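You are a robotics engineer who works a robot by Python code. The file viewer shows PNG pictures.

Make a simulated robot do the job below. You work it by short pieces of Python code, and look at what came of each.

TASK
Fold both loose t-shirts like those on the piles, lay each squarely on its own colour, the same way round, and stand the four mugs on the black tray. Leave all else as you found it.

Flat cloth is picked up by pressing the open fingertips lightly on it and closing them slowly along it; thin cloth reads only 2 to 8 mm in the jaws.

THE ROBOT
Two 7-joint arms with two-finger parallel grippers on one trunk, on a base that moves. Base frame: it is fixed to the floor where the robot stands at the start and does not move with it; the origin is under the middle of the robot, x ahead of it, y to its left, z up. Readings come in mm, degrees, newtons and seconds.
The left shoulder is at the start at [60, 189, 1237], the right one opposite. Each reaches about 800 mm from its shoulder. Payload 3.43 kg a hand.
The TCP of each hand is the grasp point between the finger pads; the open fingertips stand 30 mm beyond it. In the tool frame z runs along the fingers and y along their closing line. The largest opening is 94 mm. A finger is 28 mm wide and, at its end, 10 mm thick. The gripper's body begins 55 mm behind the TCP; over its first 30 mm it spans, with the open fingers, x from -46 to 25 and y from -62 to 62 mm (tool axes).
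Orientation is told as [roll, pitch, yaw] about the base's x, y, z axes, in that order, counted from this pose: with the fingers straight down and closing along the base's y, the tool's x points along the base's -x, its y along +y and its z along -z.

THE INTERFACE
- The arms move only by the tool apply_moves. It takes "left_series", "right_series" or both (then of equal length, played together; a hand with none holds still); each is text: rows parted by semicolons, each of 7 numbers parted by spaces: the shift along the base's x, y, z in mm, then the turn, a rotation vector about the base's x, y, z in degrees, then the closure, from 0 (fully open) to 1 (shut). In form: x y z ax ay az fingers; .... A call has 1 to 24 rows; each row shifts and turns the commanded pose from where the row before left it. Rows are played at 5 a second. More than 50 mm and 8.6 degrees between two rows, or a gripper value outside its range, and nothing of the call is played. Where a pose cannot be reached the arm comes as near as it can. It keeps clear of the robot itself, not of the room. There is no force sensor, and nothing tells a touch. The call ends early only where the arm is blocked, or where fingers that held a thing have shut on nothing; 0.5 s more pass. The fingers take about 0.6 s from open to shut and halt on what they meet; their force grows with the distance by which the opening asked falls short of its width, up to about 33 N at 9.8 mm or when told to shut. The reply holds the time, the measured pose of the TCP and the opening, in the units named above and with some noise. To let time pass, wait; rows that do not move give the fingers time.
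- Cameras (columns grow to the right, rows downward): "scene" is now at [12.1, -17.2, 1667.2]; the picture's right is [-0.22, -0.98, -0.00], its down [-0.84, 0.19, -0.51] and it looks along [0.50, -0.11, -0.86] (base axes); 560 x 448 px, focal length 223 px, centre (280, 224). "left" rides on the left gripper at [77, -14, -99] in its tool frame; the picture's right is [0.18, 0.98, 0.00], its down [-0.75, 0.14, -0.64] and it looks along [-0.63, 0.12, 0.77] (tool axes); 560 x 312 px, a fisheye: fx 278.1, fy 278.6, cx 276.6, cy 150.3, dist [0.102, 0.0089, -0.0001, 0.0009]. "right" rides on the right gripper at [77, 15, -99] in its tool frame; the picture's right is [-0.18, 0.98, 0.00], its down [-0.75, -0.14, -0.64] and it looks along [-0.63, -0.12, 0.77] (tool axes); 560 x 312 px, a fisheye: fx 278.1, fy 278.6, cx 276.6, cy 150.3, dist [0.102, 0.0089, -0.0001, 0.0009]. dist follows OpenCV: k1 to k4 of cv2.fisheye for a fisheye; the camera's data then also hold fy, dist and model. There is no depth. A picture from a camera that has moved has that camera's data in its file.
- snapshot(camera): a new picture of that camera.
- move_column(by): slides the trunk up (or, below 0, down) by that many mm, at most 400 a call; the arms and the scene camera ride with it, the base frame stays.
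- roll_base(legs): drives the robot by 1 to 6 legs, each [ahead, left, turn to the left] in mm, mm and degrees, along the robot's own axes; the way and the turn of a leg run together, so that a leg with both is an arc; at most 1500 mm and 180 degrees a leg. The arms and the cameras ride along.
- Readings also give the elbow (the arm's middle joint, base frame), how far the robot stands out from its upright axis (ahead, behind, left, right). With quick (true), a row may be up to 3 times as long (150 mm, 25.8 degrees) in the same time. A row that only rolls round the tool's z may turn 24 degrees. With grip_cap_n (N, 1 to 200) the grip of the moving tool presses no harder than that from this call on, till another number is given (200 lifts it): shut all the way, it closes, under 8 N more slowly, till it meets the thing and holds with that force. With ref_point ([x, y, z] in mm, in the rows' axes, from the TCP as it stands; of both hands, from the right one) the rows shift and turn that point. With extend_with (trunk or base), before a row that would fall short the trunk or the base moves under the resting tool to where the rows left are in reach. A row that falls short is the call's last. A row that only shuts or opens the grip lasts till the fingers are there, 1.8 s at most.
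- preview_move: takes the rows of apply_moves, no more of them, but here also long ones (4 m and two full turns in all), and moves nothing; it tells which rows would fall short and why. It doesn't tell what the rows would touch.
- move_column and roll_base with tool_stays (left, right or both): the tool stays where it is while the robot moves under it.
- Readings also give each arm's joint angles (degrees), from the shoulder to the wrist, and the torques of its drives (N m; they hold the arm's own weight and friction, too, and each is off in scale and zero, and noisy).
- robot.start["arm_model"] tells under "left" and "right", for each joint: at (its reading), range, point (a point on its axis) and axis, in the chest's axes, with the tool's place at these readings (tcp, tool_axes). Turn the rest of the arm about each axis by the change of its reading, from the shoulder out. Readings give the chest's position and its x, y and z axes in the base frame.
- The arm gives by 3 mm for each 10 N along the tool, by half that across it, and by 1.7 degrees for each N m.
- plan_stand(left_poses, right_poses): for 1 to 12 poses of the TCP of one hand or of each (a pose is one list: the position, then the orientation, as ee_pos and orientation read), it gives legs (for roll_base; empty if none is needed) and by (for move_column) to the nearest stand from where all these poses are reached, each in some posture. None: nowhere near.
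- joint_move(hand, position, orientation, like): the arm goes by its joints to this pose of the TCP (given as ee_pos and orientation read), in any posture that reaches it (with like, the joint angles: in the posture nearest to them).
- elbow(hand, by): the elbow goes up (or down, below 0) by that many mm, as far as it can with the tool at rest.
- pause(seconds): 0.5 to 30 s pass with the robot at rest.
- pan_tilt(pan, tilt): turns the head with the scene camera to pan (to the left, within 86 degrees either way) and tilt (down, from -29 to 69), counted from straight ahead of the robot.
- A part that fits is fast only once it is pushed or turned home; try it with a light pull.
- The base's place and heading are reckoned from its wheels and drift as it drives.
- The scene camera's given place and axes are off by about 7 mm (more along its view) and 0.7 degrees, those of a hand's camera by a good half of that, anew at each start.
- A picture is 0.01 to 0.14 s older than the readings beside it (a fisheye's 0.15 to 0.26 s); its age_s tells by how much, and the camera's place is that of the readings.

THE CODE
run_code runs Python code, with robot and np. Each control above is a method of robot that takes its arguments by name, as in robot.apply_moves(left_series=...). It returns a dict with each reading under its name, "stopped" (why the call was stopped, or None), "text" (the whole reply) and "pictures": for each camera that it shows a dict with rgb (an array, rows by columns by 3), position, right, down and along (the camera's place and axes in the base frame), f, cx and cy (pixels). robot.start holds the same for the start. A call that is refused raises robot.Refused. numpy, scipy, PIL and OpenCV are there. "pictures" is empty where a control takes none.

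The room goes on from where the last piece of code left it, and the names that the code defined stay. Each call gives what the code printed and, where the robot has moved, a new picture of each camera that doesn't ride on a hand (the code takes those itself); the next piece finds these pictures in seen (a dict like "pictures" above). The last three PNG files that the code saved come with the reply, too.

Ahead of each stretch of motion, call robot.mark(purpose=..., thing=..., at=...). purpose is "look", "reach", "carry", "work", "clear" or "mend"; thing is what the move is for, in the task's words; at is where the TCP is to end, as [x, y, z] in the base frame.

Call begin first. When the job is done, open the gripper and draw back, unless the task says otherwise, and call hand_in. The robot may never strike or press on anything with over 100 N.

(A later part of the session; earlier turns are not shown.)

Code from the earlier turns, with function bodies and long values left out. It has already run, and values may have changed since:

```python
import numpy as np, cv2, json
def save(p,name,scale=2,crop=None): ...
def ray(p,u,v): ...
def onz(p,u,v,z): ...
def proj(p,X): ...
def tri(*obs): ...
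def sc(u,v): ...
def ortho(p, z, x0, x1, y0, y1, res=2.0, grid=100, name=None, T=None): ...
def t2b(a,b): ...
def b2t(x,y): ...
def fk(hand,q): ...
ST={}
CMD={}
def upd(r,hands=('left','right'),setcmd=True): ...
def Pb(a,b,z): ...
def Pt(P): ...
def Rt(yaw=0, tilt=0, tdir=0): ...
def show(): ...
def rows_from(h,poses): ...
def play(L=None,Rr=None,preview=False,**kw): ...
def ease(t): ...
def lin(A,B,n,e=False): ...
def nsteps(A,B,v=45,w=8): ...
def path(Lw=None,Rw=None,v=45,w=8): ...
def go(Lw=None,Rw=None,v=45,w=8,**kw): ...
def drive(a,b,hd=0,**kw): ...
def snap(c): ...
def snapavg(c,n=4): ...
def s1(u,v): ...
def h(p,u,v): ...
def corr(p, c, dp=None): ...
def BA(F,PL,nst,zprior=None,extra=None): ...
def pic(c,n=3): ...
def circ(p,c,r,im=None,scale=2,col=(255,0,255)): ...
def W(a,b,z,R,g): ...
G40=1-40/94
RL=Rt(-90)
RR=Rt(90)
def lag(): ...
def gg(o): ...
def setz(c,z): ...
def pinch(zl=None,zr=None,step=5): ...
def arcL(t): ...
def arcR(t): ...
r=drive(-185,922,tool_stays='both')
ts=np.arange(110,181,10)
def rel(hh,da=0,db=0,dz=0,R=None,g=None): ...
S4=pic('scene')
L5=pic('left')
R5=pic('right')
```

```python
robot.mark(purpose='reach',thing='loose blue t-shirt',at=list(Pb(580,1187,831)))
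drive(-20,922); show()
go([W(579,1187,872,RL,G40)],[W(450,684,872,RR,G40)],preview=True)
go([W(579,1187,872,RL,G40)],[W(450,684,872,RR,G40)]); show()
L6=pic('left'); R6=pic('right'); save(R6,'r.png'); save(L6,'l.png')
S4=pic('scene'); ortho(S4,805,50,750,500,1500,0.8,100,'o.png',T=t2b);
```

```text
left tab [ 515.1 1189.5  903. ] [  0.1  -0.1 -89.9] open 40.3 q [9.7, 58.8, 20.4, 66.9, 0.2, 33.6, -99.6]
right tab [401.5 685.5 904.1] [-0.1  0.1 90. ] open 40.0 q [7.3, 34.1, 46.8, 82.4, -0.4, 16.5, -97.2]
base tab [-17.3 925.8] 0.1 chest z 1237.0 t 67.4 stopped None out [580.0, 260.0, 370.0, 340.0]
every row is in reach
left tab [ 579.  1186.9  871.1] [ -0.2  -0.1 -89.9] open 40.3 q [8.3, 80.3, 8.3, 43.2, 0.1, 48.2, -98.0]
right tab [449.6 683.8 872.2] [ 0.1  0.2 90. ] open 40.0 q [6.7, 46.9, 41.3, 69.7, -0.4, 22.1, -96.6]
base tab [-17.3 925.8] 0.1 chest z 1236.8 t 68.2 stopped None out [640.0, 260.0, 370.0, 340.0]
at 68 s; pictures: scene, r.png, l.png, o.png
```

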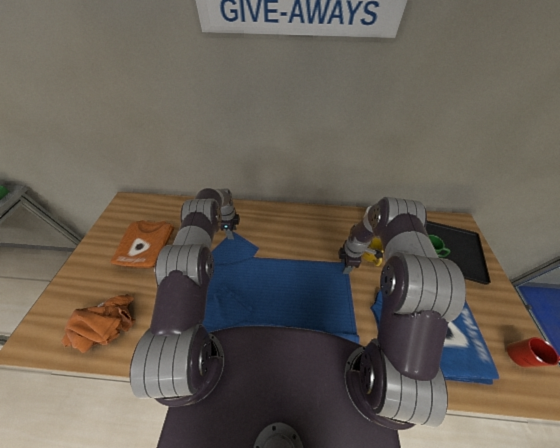

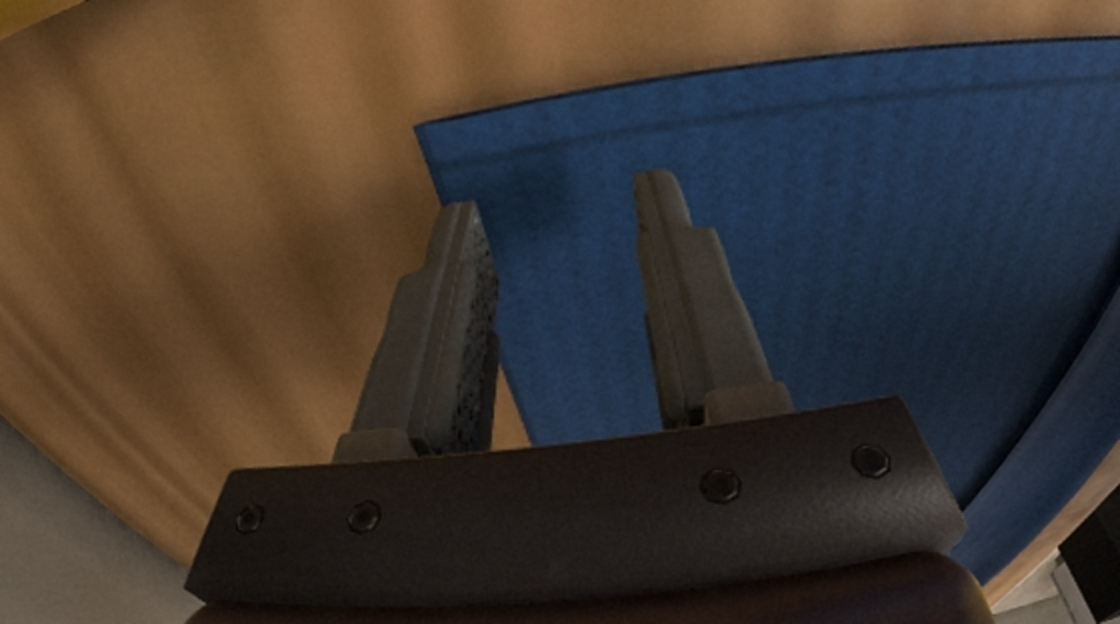

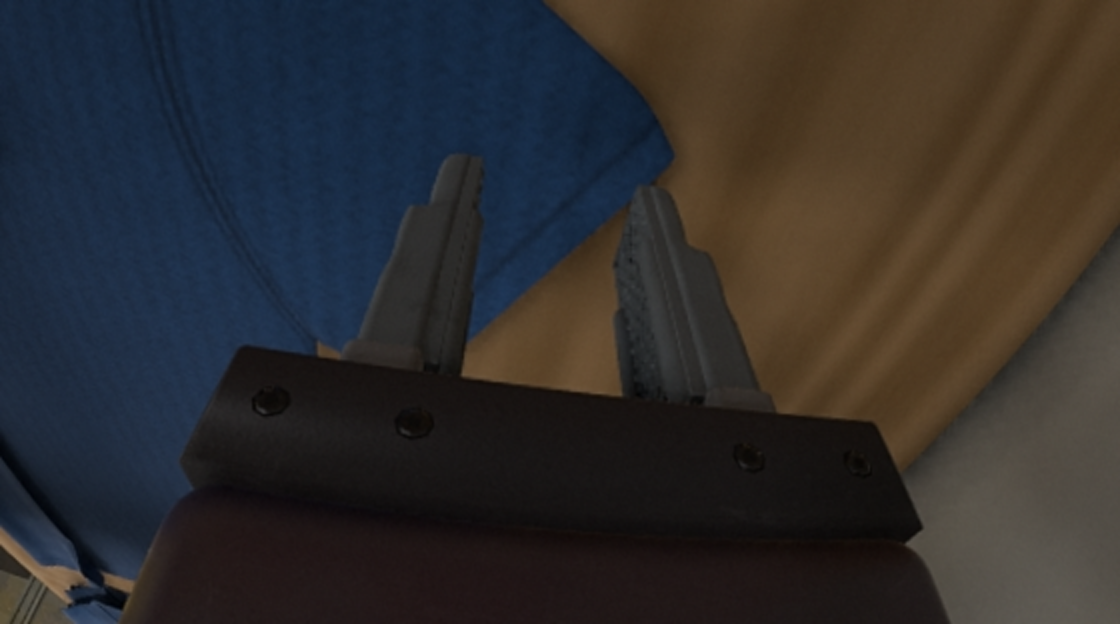

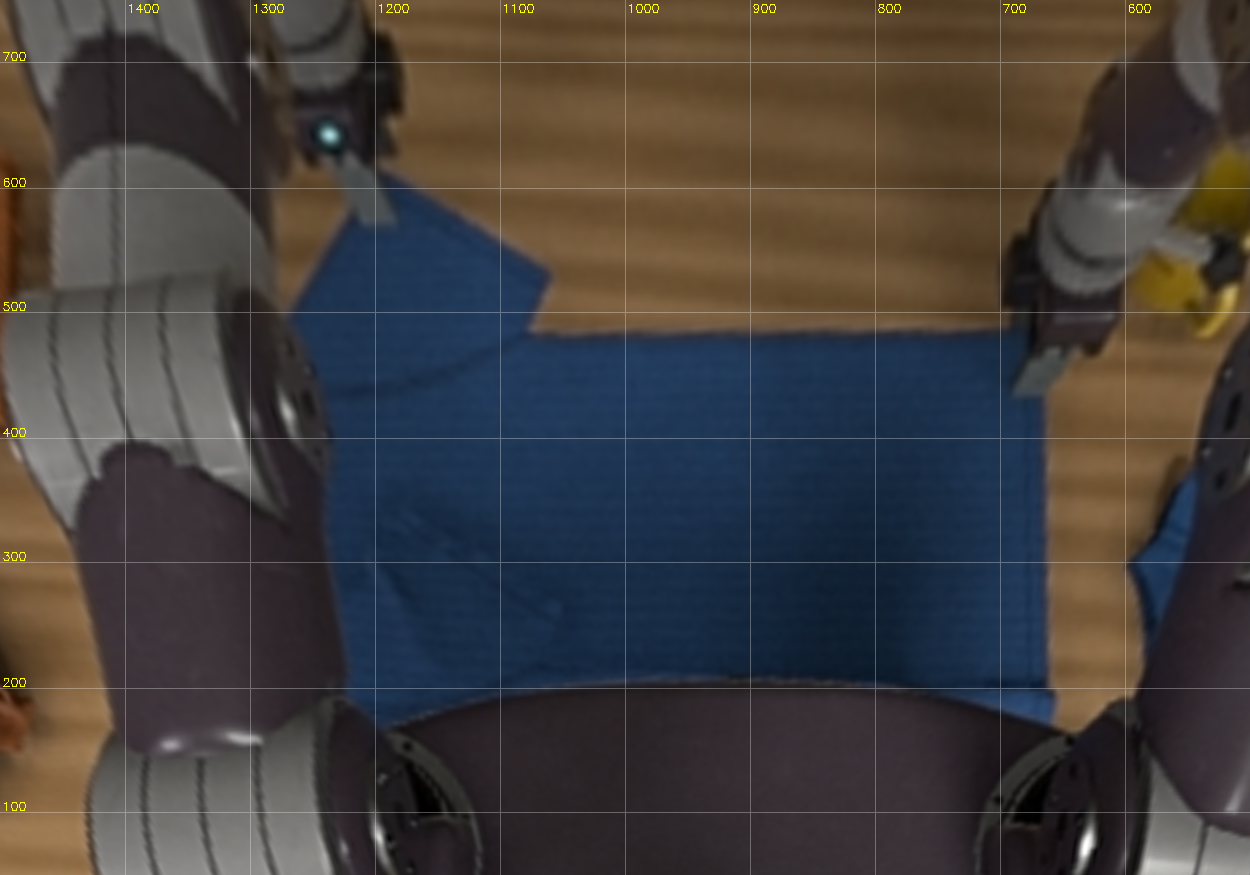

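```python
cl=Pt(onz(*h(L6,675,157),801.5)); cr=Pt(onz(*h(R6,414,126),804.5)); print(cl,cr)
def pinch(zl=None,zr=None,step=4.5):
    seq={}
    o0=max(94*(1-CMD[hh][2]) for hh,z in(('left',zl),('right',zr)) if z is not None)
    n=int(np.ceil(o0/step))
    for hh,z in(('left',zl),('right',zr)):
        if z is None: seq[hh]=None; continue
        c=CMD[hh]; o=94*(1-c[2]); os_=[o*(1-i/n) for i in range(1,n+1)]
        os_=[x if x>12 else (13 if i<n-1 else 0) for i,x in enumerate(os_)]
        seq[hh]=[(setz(c,z+0.05*(n-1-i)),c[1],gg(x)) for i,x in enumerate(os_)]+[(setz(c,z),c[1],1)]
    return play(seq['left'],seq['right'])
go([W(cl[0]-33,cl[1]-6,840,RL,G40),W(cl[0]-33,cl[1]-6,831,RL,G40)],[W(cr[0]-32,cr[1]+20,843,RR,G40),W(cr[0]-32,cr[1]+20,834,RR,G40)],v=[17,4.6]); show(); lag()
```

```text
[ 619.12716323 1194.67113424  801.5       ] [490.54432171 665.0993773  804.5       ]
left tab [ 586.7 1188.6  833.7] [  0.2   0.  -89.9] open 40.3 q [8.3, 93.8, 2.1, 31.4, 0.1, 52.4, -98.1]
right tab [458.8 684.8 836.3] [-0.1  0.2 90. ] open 40.0 q [6.3, 55.5, 39.3, 63.1, -0.4, 21.9, -96.2]
base tab [-17.4 925.8] 0.1 chest z 1237.4 t 69.2 stopped None out [650.0, 260.0, 370.0, 340.0]
left lag [ 0.6 -0.1  2.7] tq [0.83, -22.28, -9.5, -1.97, 0.18, 0.27, 0.11]
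right lag [ 0.3 -0.3  2.3] tq [-0.2, -13.76, -6.62, -2.18, -0.13, 0.14, 0.1]
at 69 s; pictures: scene
```

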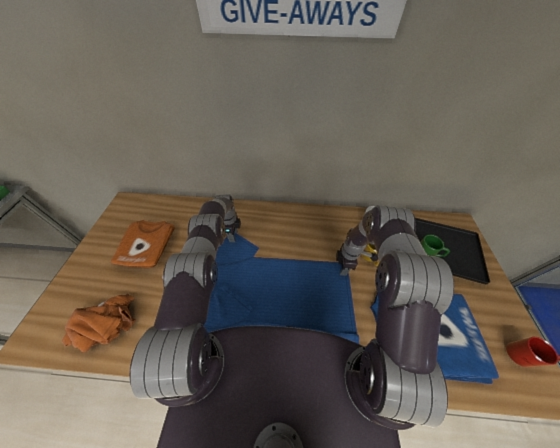

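```python
robot.mark(purpose='work',thing='loose blue t-shirt',at=list(Pb(215,1188,855)))
pinch(831.3,834); show(); lag()
L7=pic('left'); R7=pic('right'); save(R7,'r.png'); save(L7,'l.png')
S4=pic('scene'); ortho(S4,805,50,750,500,1500,0.8,100,'o.png',T=t2b);
```

```text
left tab [ 587.7 1188.7  833.9] [  0.1   0.  -90. ] open 5.1 q [8.3, 94.6, 1.5, 30.5, 0.1, 53.2, -98.2]
right tab [459.  684.6 836.2] [ 0.1  0.3 90. ] open 5.4 q [6.3, 55.6, 39.2, 62.9, -0.7, 22.3, -95.9]
base tab [-17.4 925.8] 0.1 chest z 1237.1 t 77.7 stopped None out [650.0, 260.0, 370.0, 340.0]
left lag [1.5 0.  2.6] tq [0.75, -21.9, -8.99, -1.79, 0.21, 0.01, 0.12]
right lag [ 0.5 -0.5  2.2] tq [-0.02, -13.22, -6.21, -1.61, -0.07, 0.0, 0.05]
at 78 s; pictures: scene, r.png, l.png, o.png
```

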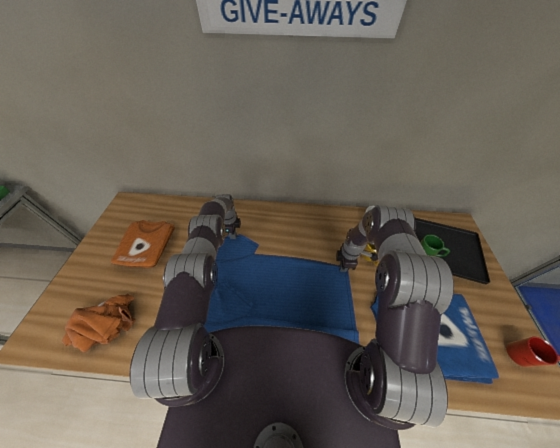

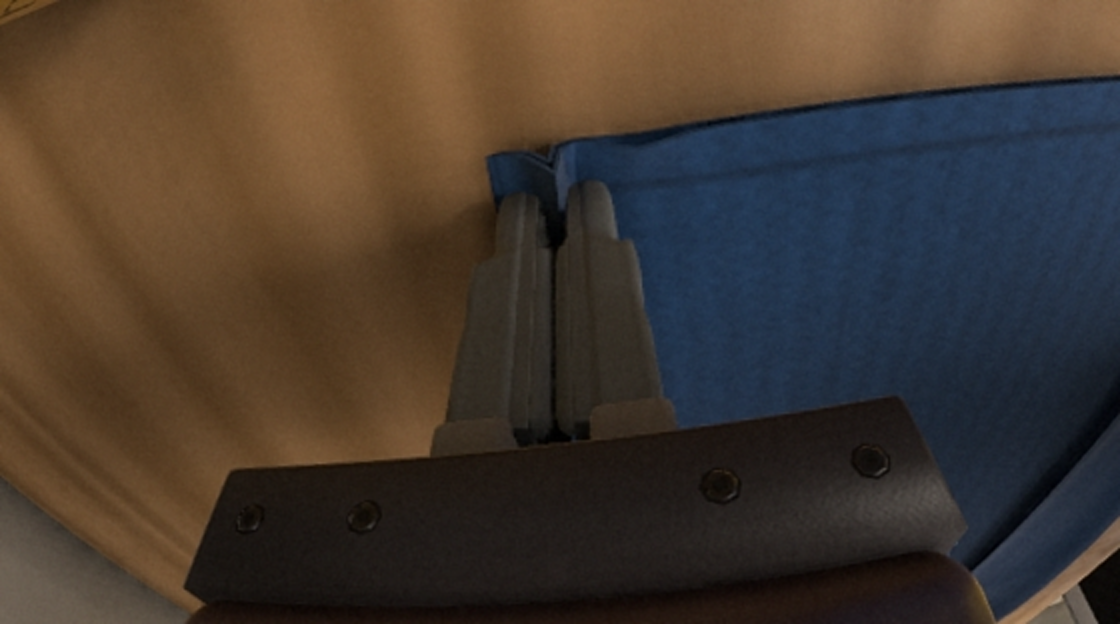

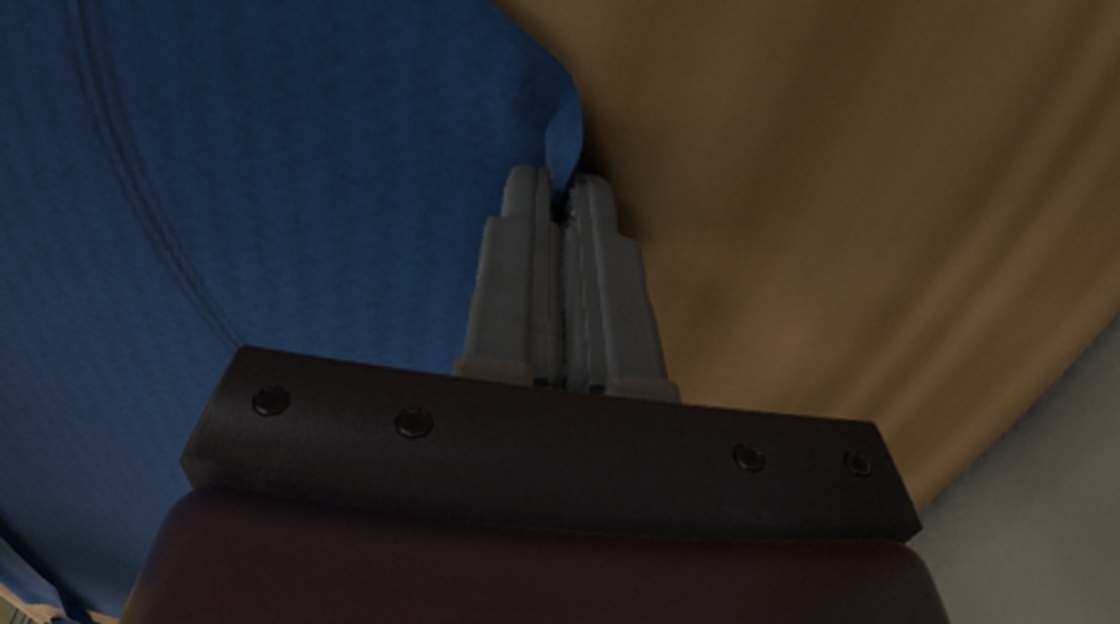

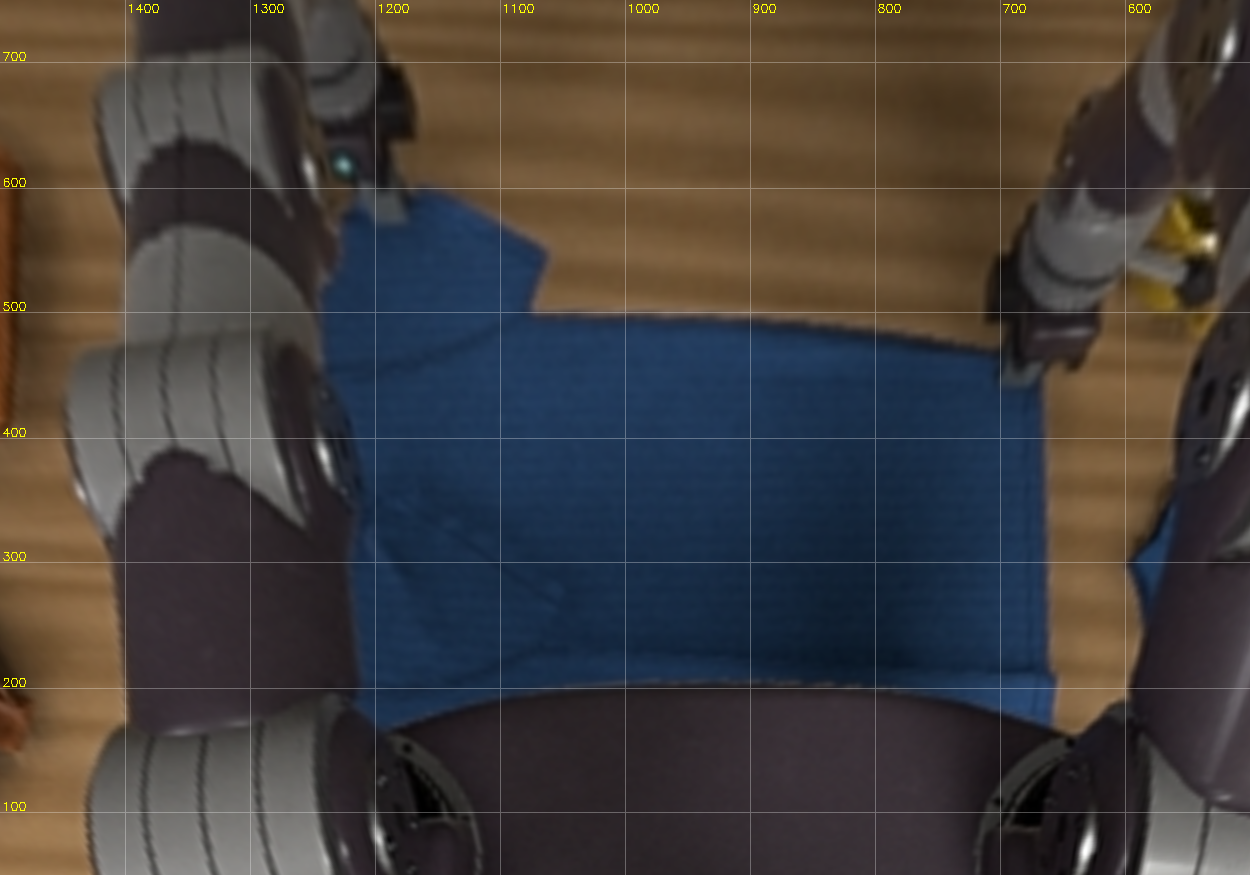

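```python
def arcL(t):
    th=np.radians(t); lean=0 if t<90 else 10*(t-90)/90
    return W(416+171*np.cos(th)-0.5*lean,1188.5,833+18*min(1,t/25)+140*np.sin(th)+5*t/180,Rt(-90,lean,0),1)
def arcR(t):
    th=np.radians(t); lean=0 if t<90 else 20*(t-90)/90
    return W(410+49*np.cos(th)-0.5*lean,684.5,836+14*min(1,t/25)+36*np.sin(th)+4*t/180,Rt(90,lean,0),1)
ts=np.arange(10,181,10)
Ls=[arcL(t) for t in ts];Rs=[arcR(t) for t in ts]
r=play(Ls+[W(180,1188,852,Rt(-90,10,0),G40),W(165,1188,900,Rt(-90),G40)],Rs+[W(290,684,850,Rt(90,20,0),G40),W(270,684,900,Rt(90),G40)],preview=True)
if 'every row' in r['text']:
    play(Ls,Rs); show()
    L7=pic('left'); R7=pic('right'); save(R7,'r.png'); save(L7,'l.png')
    S4=pic('scene'); ortho(S4,805,50,750,500,1500,0.8,100,'o.png',T=t2b);
```

```text
left hand would fall short: row 16, 17, 18, 19, 20 (row 16: joint 3, 7 at its end (1 is at the shoulder); short by 7.0 mm and 1.0 degrees; another posture of the arm reaches the last pose; with extend_with the robot looks for a place from which the rows are in reach)
at 78 s; pictures: scene
```

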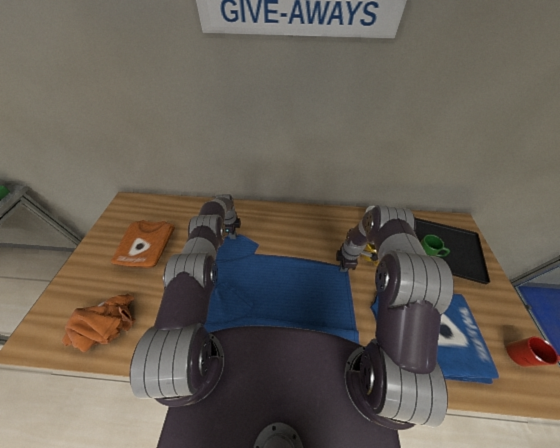

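```python
play(Ls[:9],Rs[:9])
r=drive(-165,905,tool_stays='both'); show()
r=play(Ls[9:]+[W(180,1188,852,Rt(-90,10,0),G40),W(165,1188,900,Rt(-90),G40)],Rs[9:]+[W(290,684,850,Rt(90,20,0),G40),W(270,684,900,Rt(90),G40)],preview=True)
if 'every row' in r['text']:
    play(Ls[9:],Rs[9:]); show()
L7=pic('left'); R7=pic('right'); save(R7,'r.png'); save(L7,'l.png')
S4=pic('scene'); ortho(S4,805,-50,650,500,1500,0.8,100,'o.png',T=t2b);
```

```text
left tab [ 414.  1188.   992.3] [  0.    0.  -90.3] open 4.3 q [11.0, 57.7, 13.0, 58.0, 0.1, 51.2, -100.8]
right tab [406.2 683.7 887.4] [ 0.   0.3 89.7] open 5.3 q [2.8, 66.3, 23.3, 47.0, -0.4, 43.1, -92.7]
base tab [-166.3  902.1] -0.5 chest z 1236.8 t 84.4 stopped None out [630.0, 250.0, 390.0, 310.0]
every row is in reach
left tab [ 238.7 1188.9  857. ] [ 10.1   0.  -90. ] open 4.3 q [17.8, 27.9, 73.0, 64.7, 33.8, 5.5, -140.9]
right tab [350.5 684.2 854.6] [-19.8   0.1  90.2] open 5.1 q [3.9, 42.4, 61.2, 53.2, 22.7, 3.6, -116.9]
base tab [-166.2  902.1] -0.5 chest z 1236.9 t 87.0 stopped None out [550.0, 250.0, 390.0, 320.0]
at 87 s; pictures: scene, r.png, l.png, o.png
```

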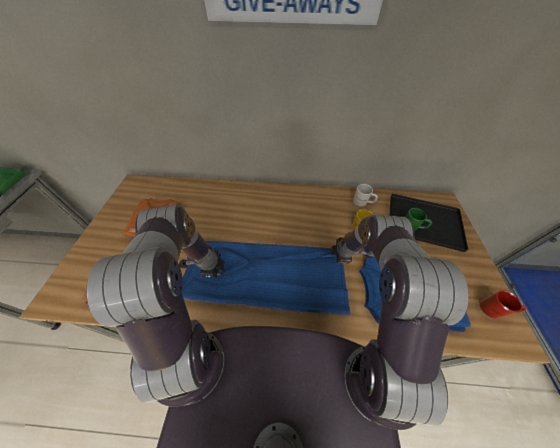

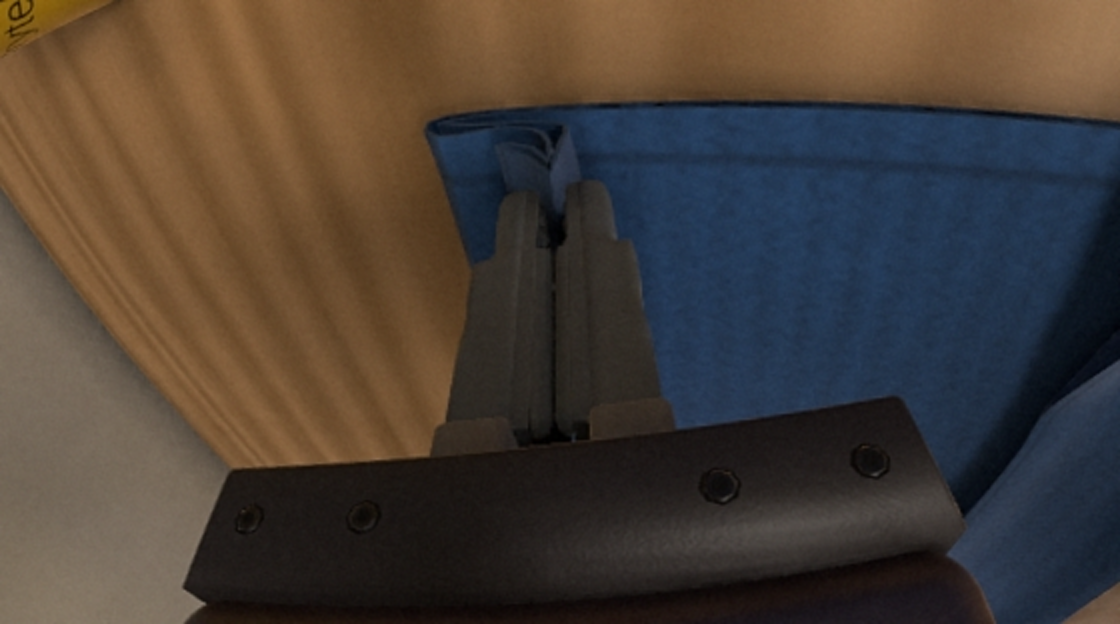

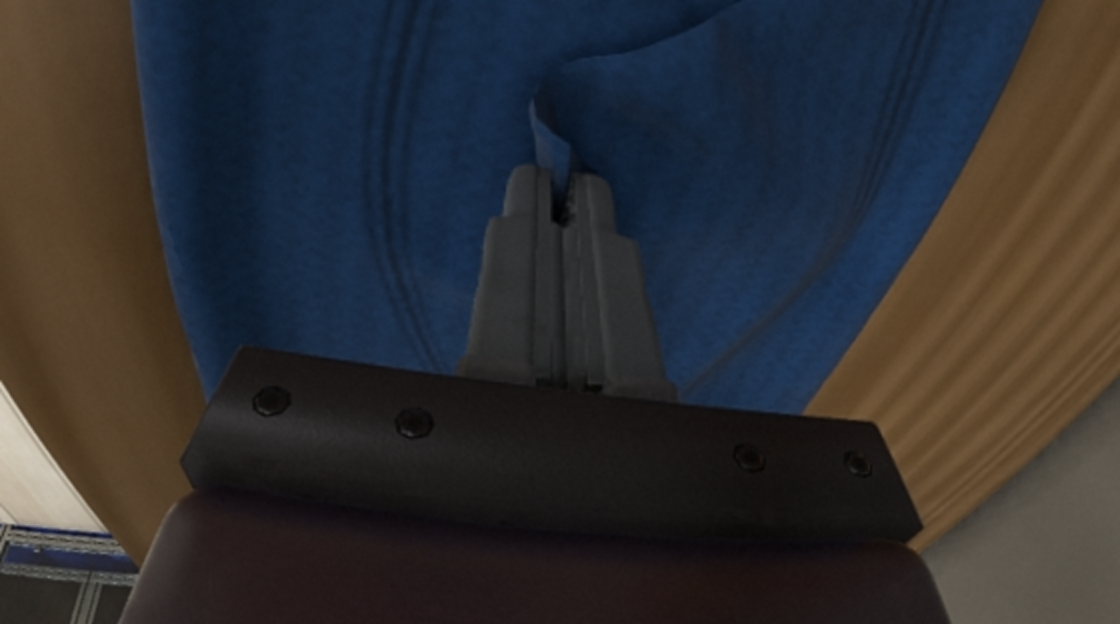

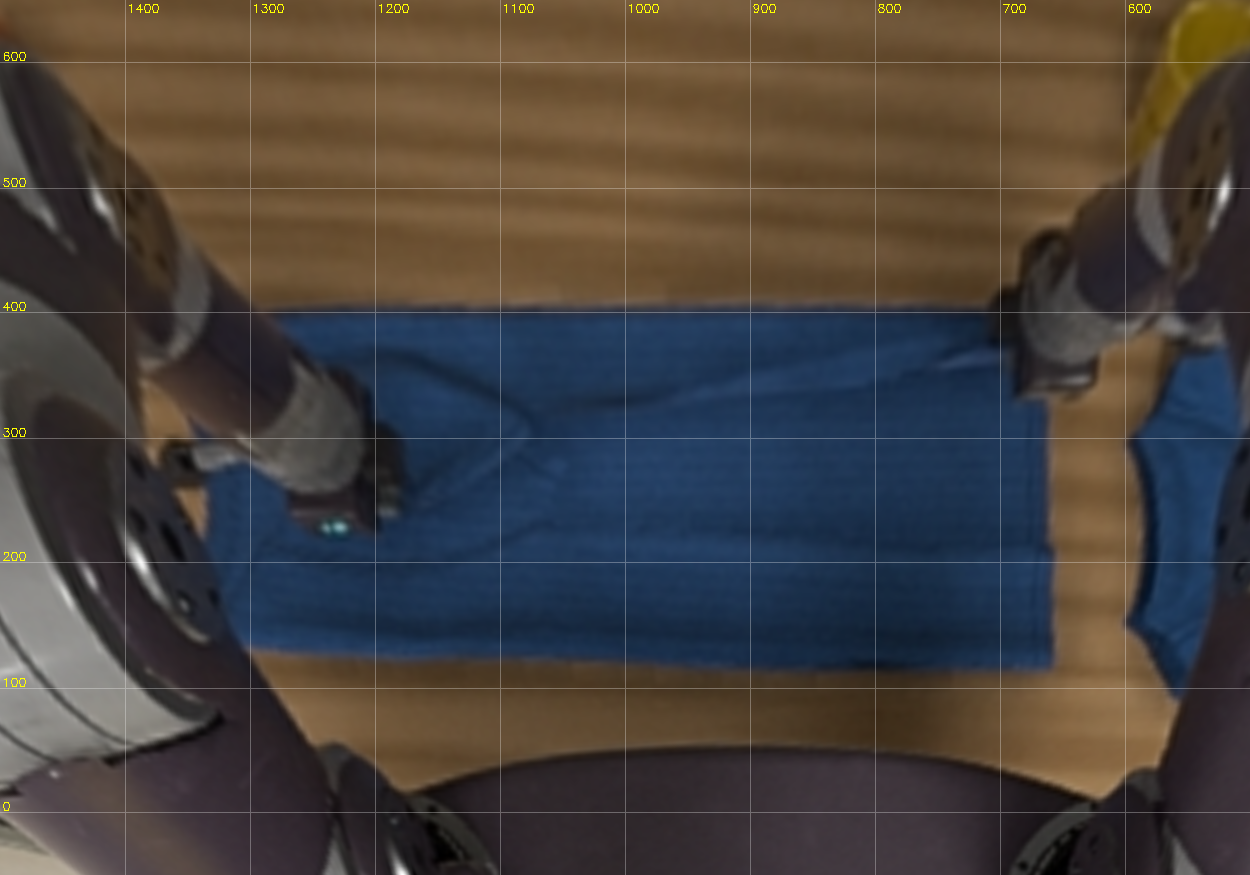

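```python
go([rel('left',0,0,0)],[rel('right',-16,0,0)],v=8)
robot.mark(purpose='clear',thing='loose blue t-shirt',at=list(Pb(165,1188,910)))
go([rel('left',-6,0,-1,g=G40),rel('left',-20,0,-2,g=G40),rel('left',-62,0,-5,Rt(-90),G40),rel('left',-75,-10,55,Rt(-80),G40)],
   [rel('right',-6,0,-1,g=G40),rel('right',-20,0,-2,g=G40),rel('right',-66,0,-4,Rt(90,5,0),G40),rel('right',-75,0,55,Rt(100),G40)],v=[4,8,15,30]); show()
S4=pic('scene'); ortho(S4,805,-50,650,500,1500,0.8,100,'o.png',T=t2b);
L5=pic('left'); R5=pic('right'); save(R5,'r.png'); save(L5,'l.png')
```

```text
left tab [ 163.9 1178.3  911.8] [  0.2   0.2 -80.2] open 39.8 q [18.1, 33.4, 37.7, 108.9, 28.4, -0.3, -126.3]
right tab [261.  684.7 909.6] [-0.2  0.1 99.9] open 40.3 q [4.0, 36.0, 42.7, 83.6, -0.1, 17.3, -104.3]
base tab [-166.2  902.1] -0.5 chest z 1236.9 t 91.9 stopped None out [480.0, 250.0, 380.0, 320.0]
at 92 s; pictures: scene, o.png, r.png, l.png
```

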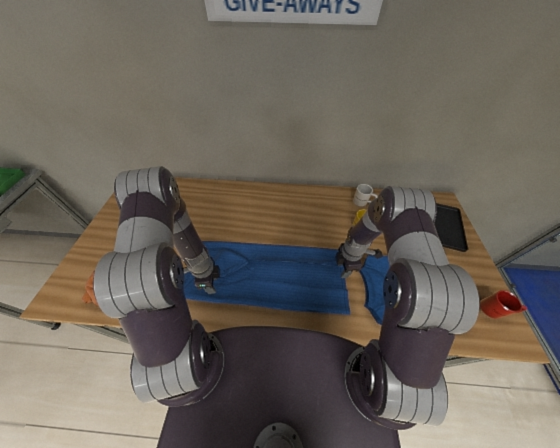

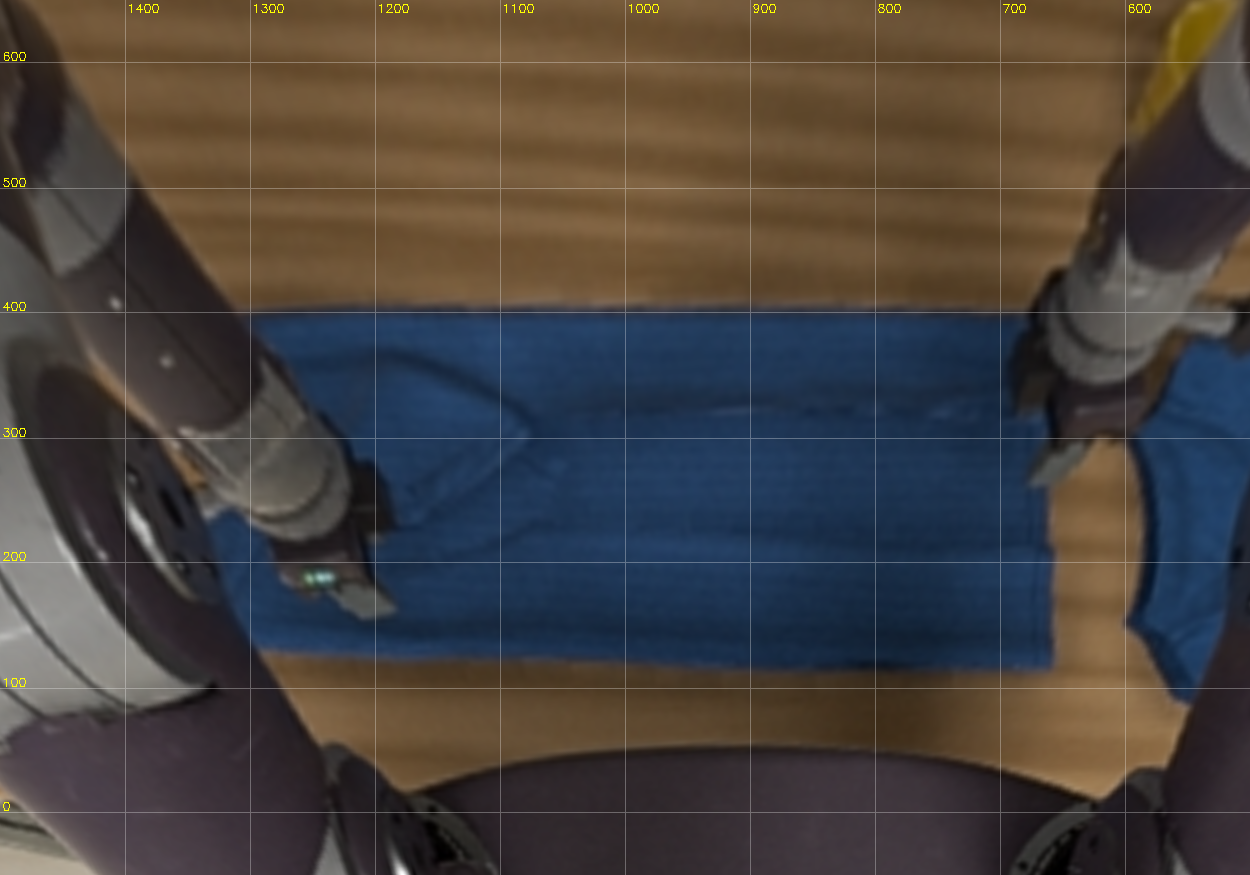

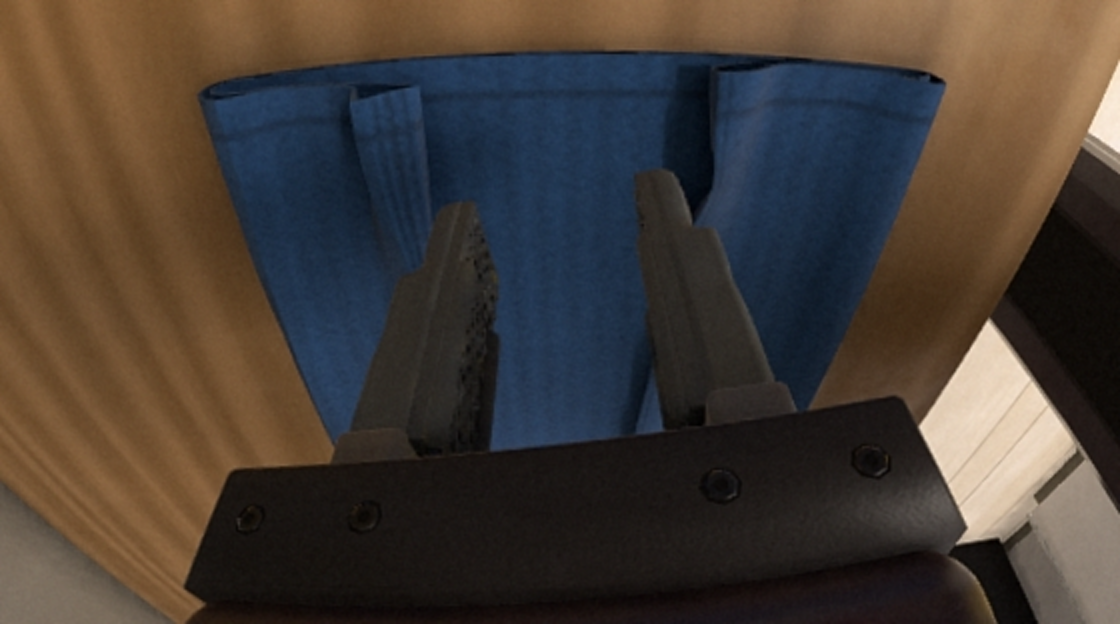

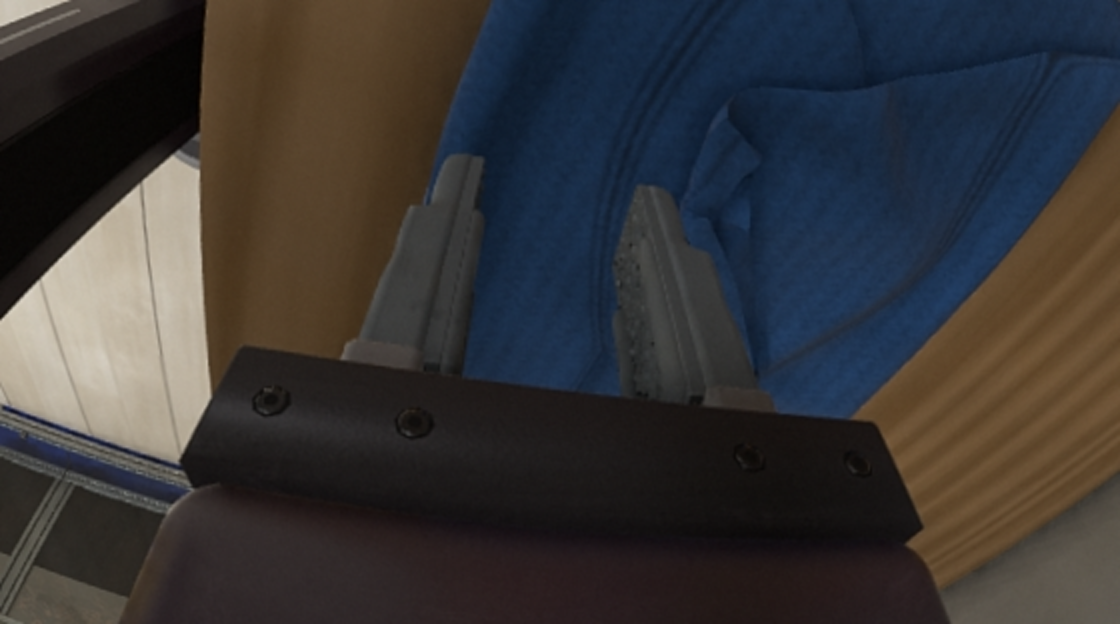

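```python
cn=Pt(onz(*h(R5,944,85),809)); cf=Pt(onz(*h(R5,200,97),809)); print(cn,cf)
robot.mark(purpose='reach',thing='loose blue t-shirt',at=list(Pb(378,694,840)))
drive(-170,665,tool_stays='right'); show()
RN=Rt(0);RF=Rt(180); G44=gg(44)
Lw=[W(cn[0]+24,cn[1]+33,880,RN,G44)];Rw=[W(cf[0]-24,cf[1]+33,880,RF,G44)]
r=go(Lw,Rw,preview=True)
if 'every row' in r['text']:
    go(Lw,Rw); show()
L6=pic('left'); R6=pic('right'); save(R6,'r.png'); save(L6,'l.png')
```

```text
[106.25992128 663.57278845 809.        ] [400.992903   667.99304366 809.        ]
left tab [157.7 941.6 911.9] [  0.2   0.2 -79.8] open 39.8 q [18.0, 33.5, 37.7, 108.9, 28.4, -0.3, -126.3]
right tab [260.2 681.7 909.7] [-0.2  0.2 99.9] open 40.3 q [-29.1, 44.6, 35.9, 73.0, -0.7, 26.3, -70.1]
base tab [-172.3  662.6] 0.0 chest z 1237.0 t 97.0 stopped None out [480.0, 250.0, 380.0, 280.0]
every row is in reach
left tab [129.4 696.9 879.9] [0.2 0.  0. ] open 42.9 q [-33.1, 35.1, 46.4, 98.5, 87.8, -0.2, -54.9]
right tab [376.4 701.5 879.9] [   0.2   -0.2 -179.8] open 43.4 q [-24.8, 76.3, 14.6, 40.0, -0.2, 49.2, -155.2]
base tab [-172.2  662.8] 0.0 chest z 1237.0 t 99.7 stopped None out [650.0, 250.0, 280.0, 280.0]
at 100 s; pictures: scene, r.png, l.png
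```

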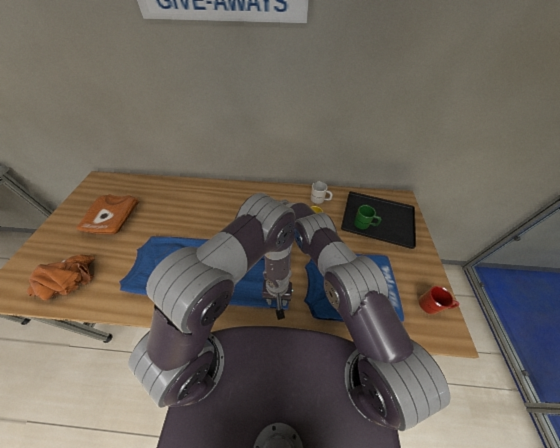

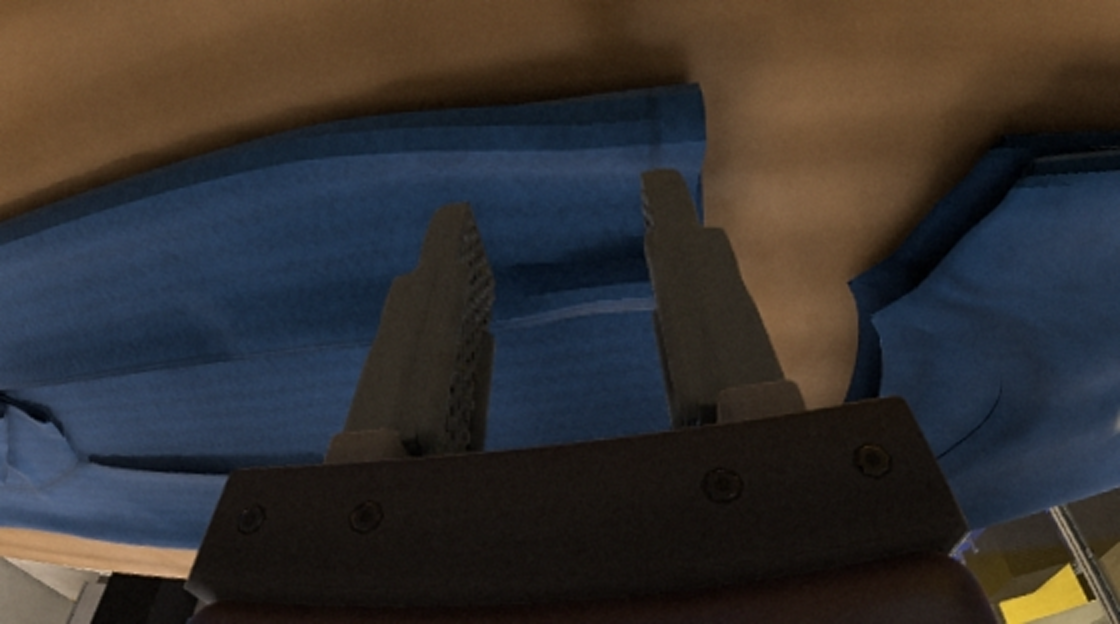

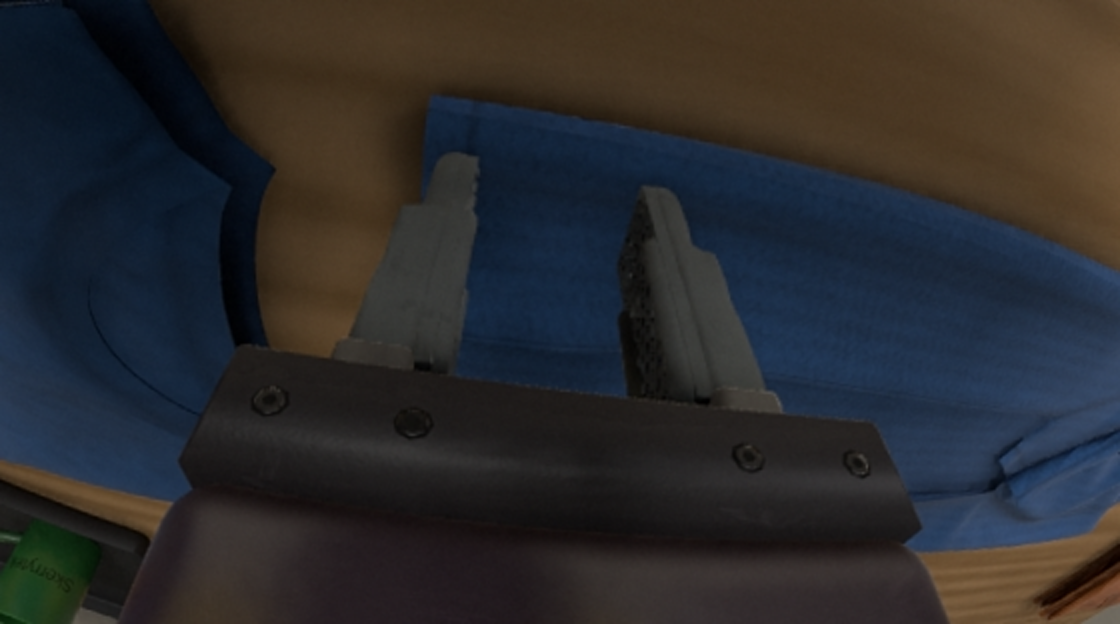

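```python
X,e=tri(h(R5,944,85),h(L6,431,96)); print(Pt(X),e)
X,e=tri(h(R5,200,97),h(R6,699,84)); print(Pt(X),e)
print(Pt(onz(*h(L6,431,96),808)),Pt(onz(*h(R6,699,84),811)))
ortho(L6,809,50,300,520,900,0.5,50,'o.png',T=t2b);
ortho(R6,812,200,450,520,900,0.5,50,'o2.png',T=t2b);
S4=pic('scene'); ortho(S4,805,-50,650,500,1500,0.8,100,'o3.png',T=t2b);
```

```text
[113.04826372 659.19176274 818.7       ] [1.8, 1.8]
[393.31250706 659.63211095 822.8       ] [4.7, 4.7]
[116.54316738 655.79337817 808.        ] [390.92680705 652.90439779 811.        ]
at 100 s; pictures: o.png, o2.png, o3.png
```

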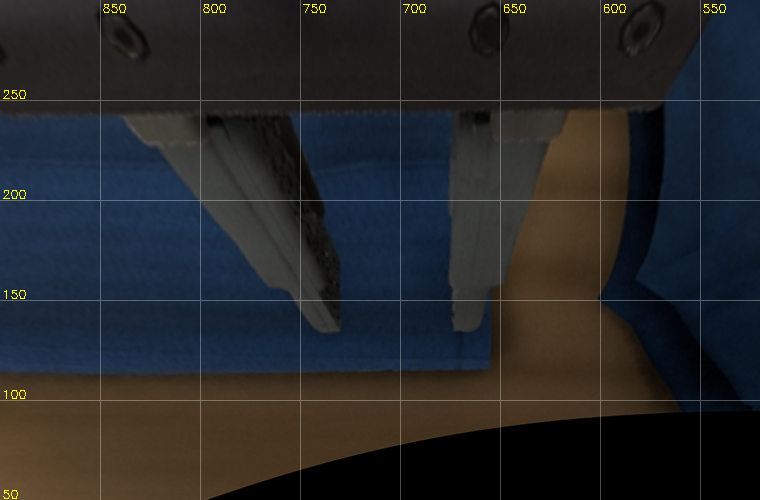

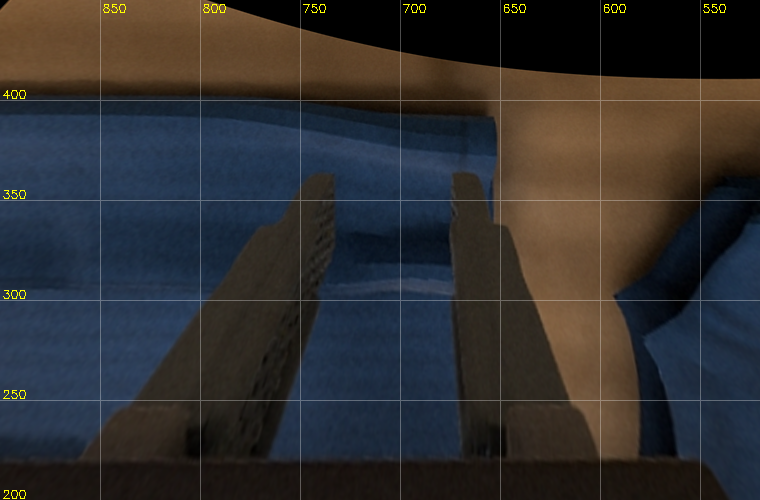

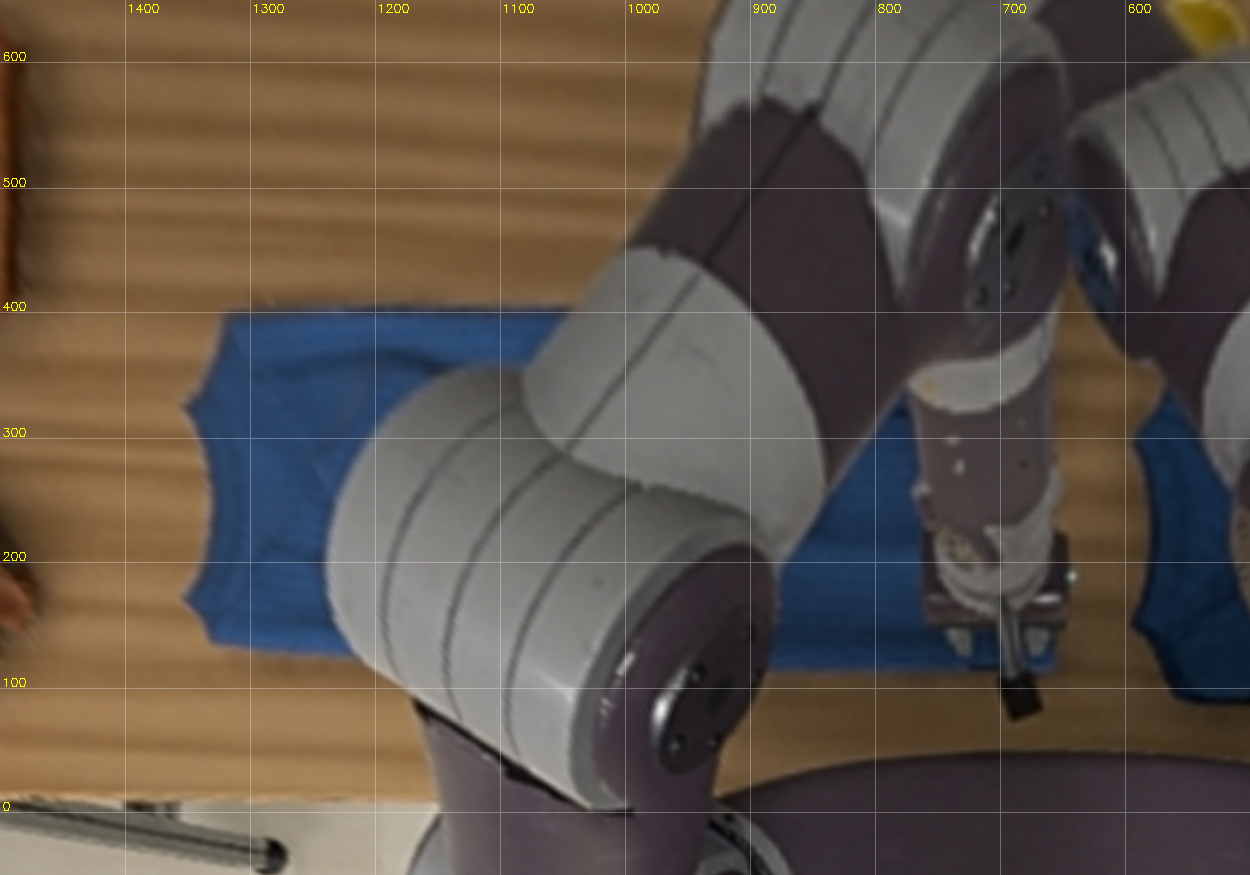

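```python
go([W(139,690,850,RN,G44),W(139,690,833,RN,G44)],[W(369,688,852,RF,G44),W(369,688,836,RF,G44)],v=[16,6]); show(); lag()
zl=ST['left_ee_pos'][2]-2.5; zr=ST['right_ee_pos'][2]-2.5
robot.mark(purpose='work',thing='loose blue t-shirt',at=list(Pb(369,1255,860)))
pinch(zl,zr); show(); lag()
L7=pic('left'); R7=pic('right'); save(R7,'r.png'); save(L7,'l.png')
```

```text
left tab [138.9 690.  835.4] [-0.1 -0.1 -0.2] open 42.9 q [-32.9, 42.8, 50.1, 86.9, 86.6, 0.0, -53.9]
right tab [368.8 689.  839.5] [ 2.000e-01 -1.000e-01 -1.799e+02] open 43.2 q [-24.0, 81.0, 15.3, 38.3, -0.3, 45.6, -155.9]
base tab [-172.2  662.8] 0.0 chest z 1237.0 t 101.2 stopped None out [640.0, 250.0, 280.0, 280.0]
left lag [-0.1  0.   2.4] tq [0.95, -14.1, -5.05, 0.96, 0.24, 0.07, 0.11]
right lag [-0.2  1.   3.5] tq [-0.22, -16.35, -7.35, -3.41, -0.02, -0.19, 0.06]
left tab [139.3 690.3 835. ] [-0.1 -0.1  0. ] open 3.5 q [-32.9, 42.7, 50.3, 86.7, 86.4, 0.0, -53.6]
right tab [369.  689.4 839.8] [ 1.000e-01  0.000e+00 -1.799e+02] open 8.0 q [-23.9, 80.8, 15.4, 38.5, -0.2, 45.3, -156.0]
base tab [-172.3  662.9] 0.0 chest z 1236.9 t 105.6 stopped None out [640.0, 250.0, 280.0, 280.0]
left lag [0.3 0.3 2.1] tq [0.29, -14.51, -5.97, 0.67, 0.31, 0.34, 0.11]
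right lag [-0.   1.4  2.8] tq [0.61, -16.0, -7.17, -3.22, -0.11, 0.08, 0.06]
at 106 s; pictures: scene, r.png, l.png
```

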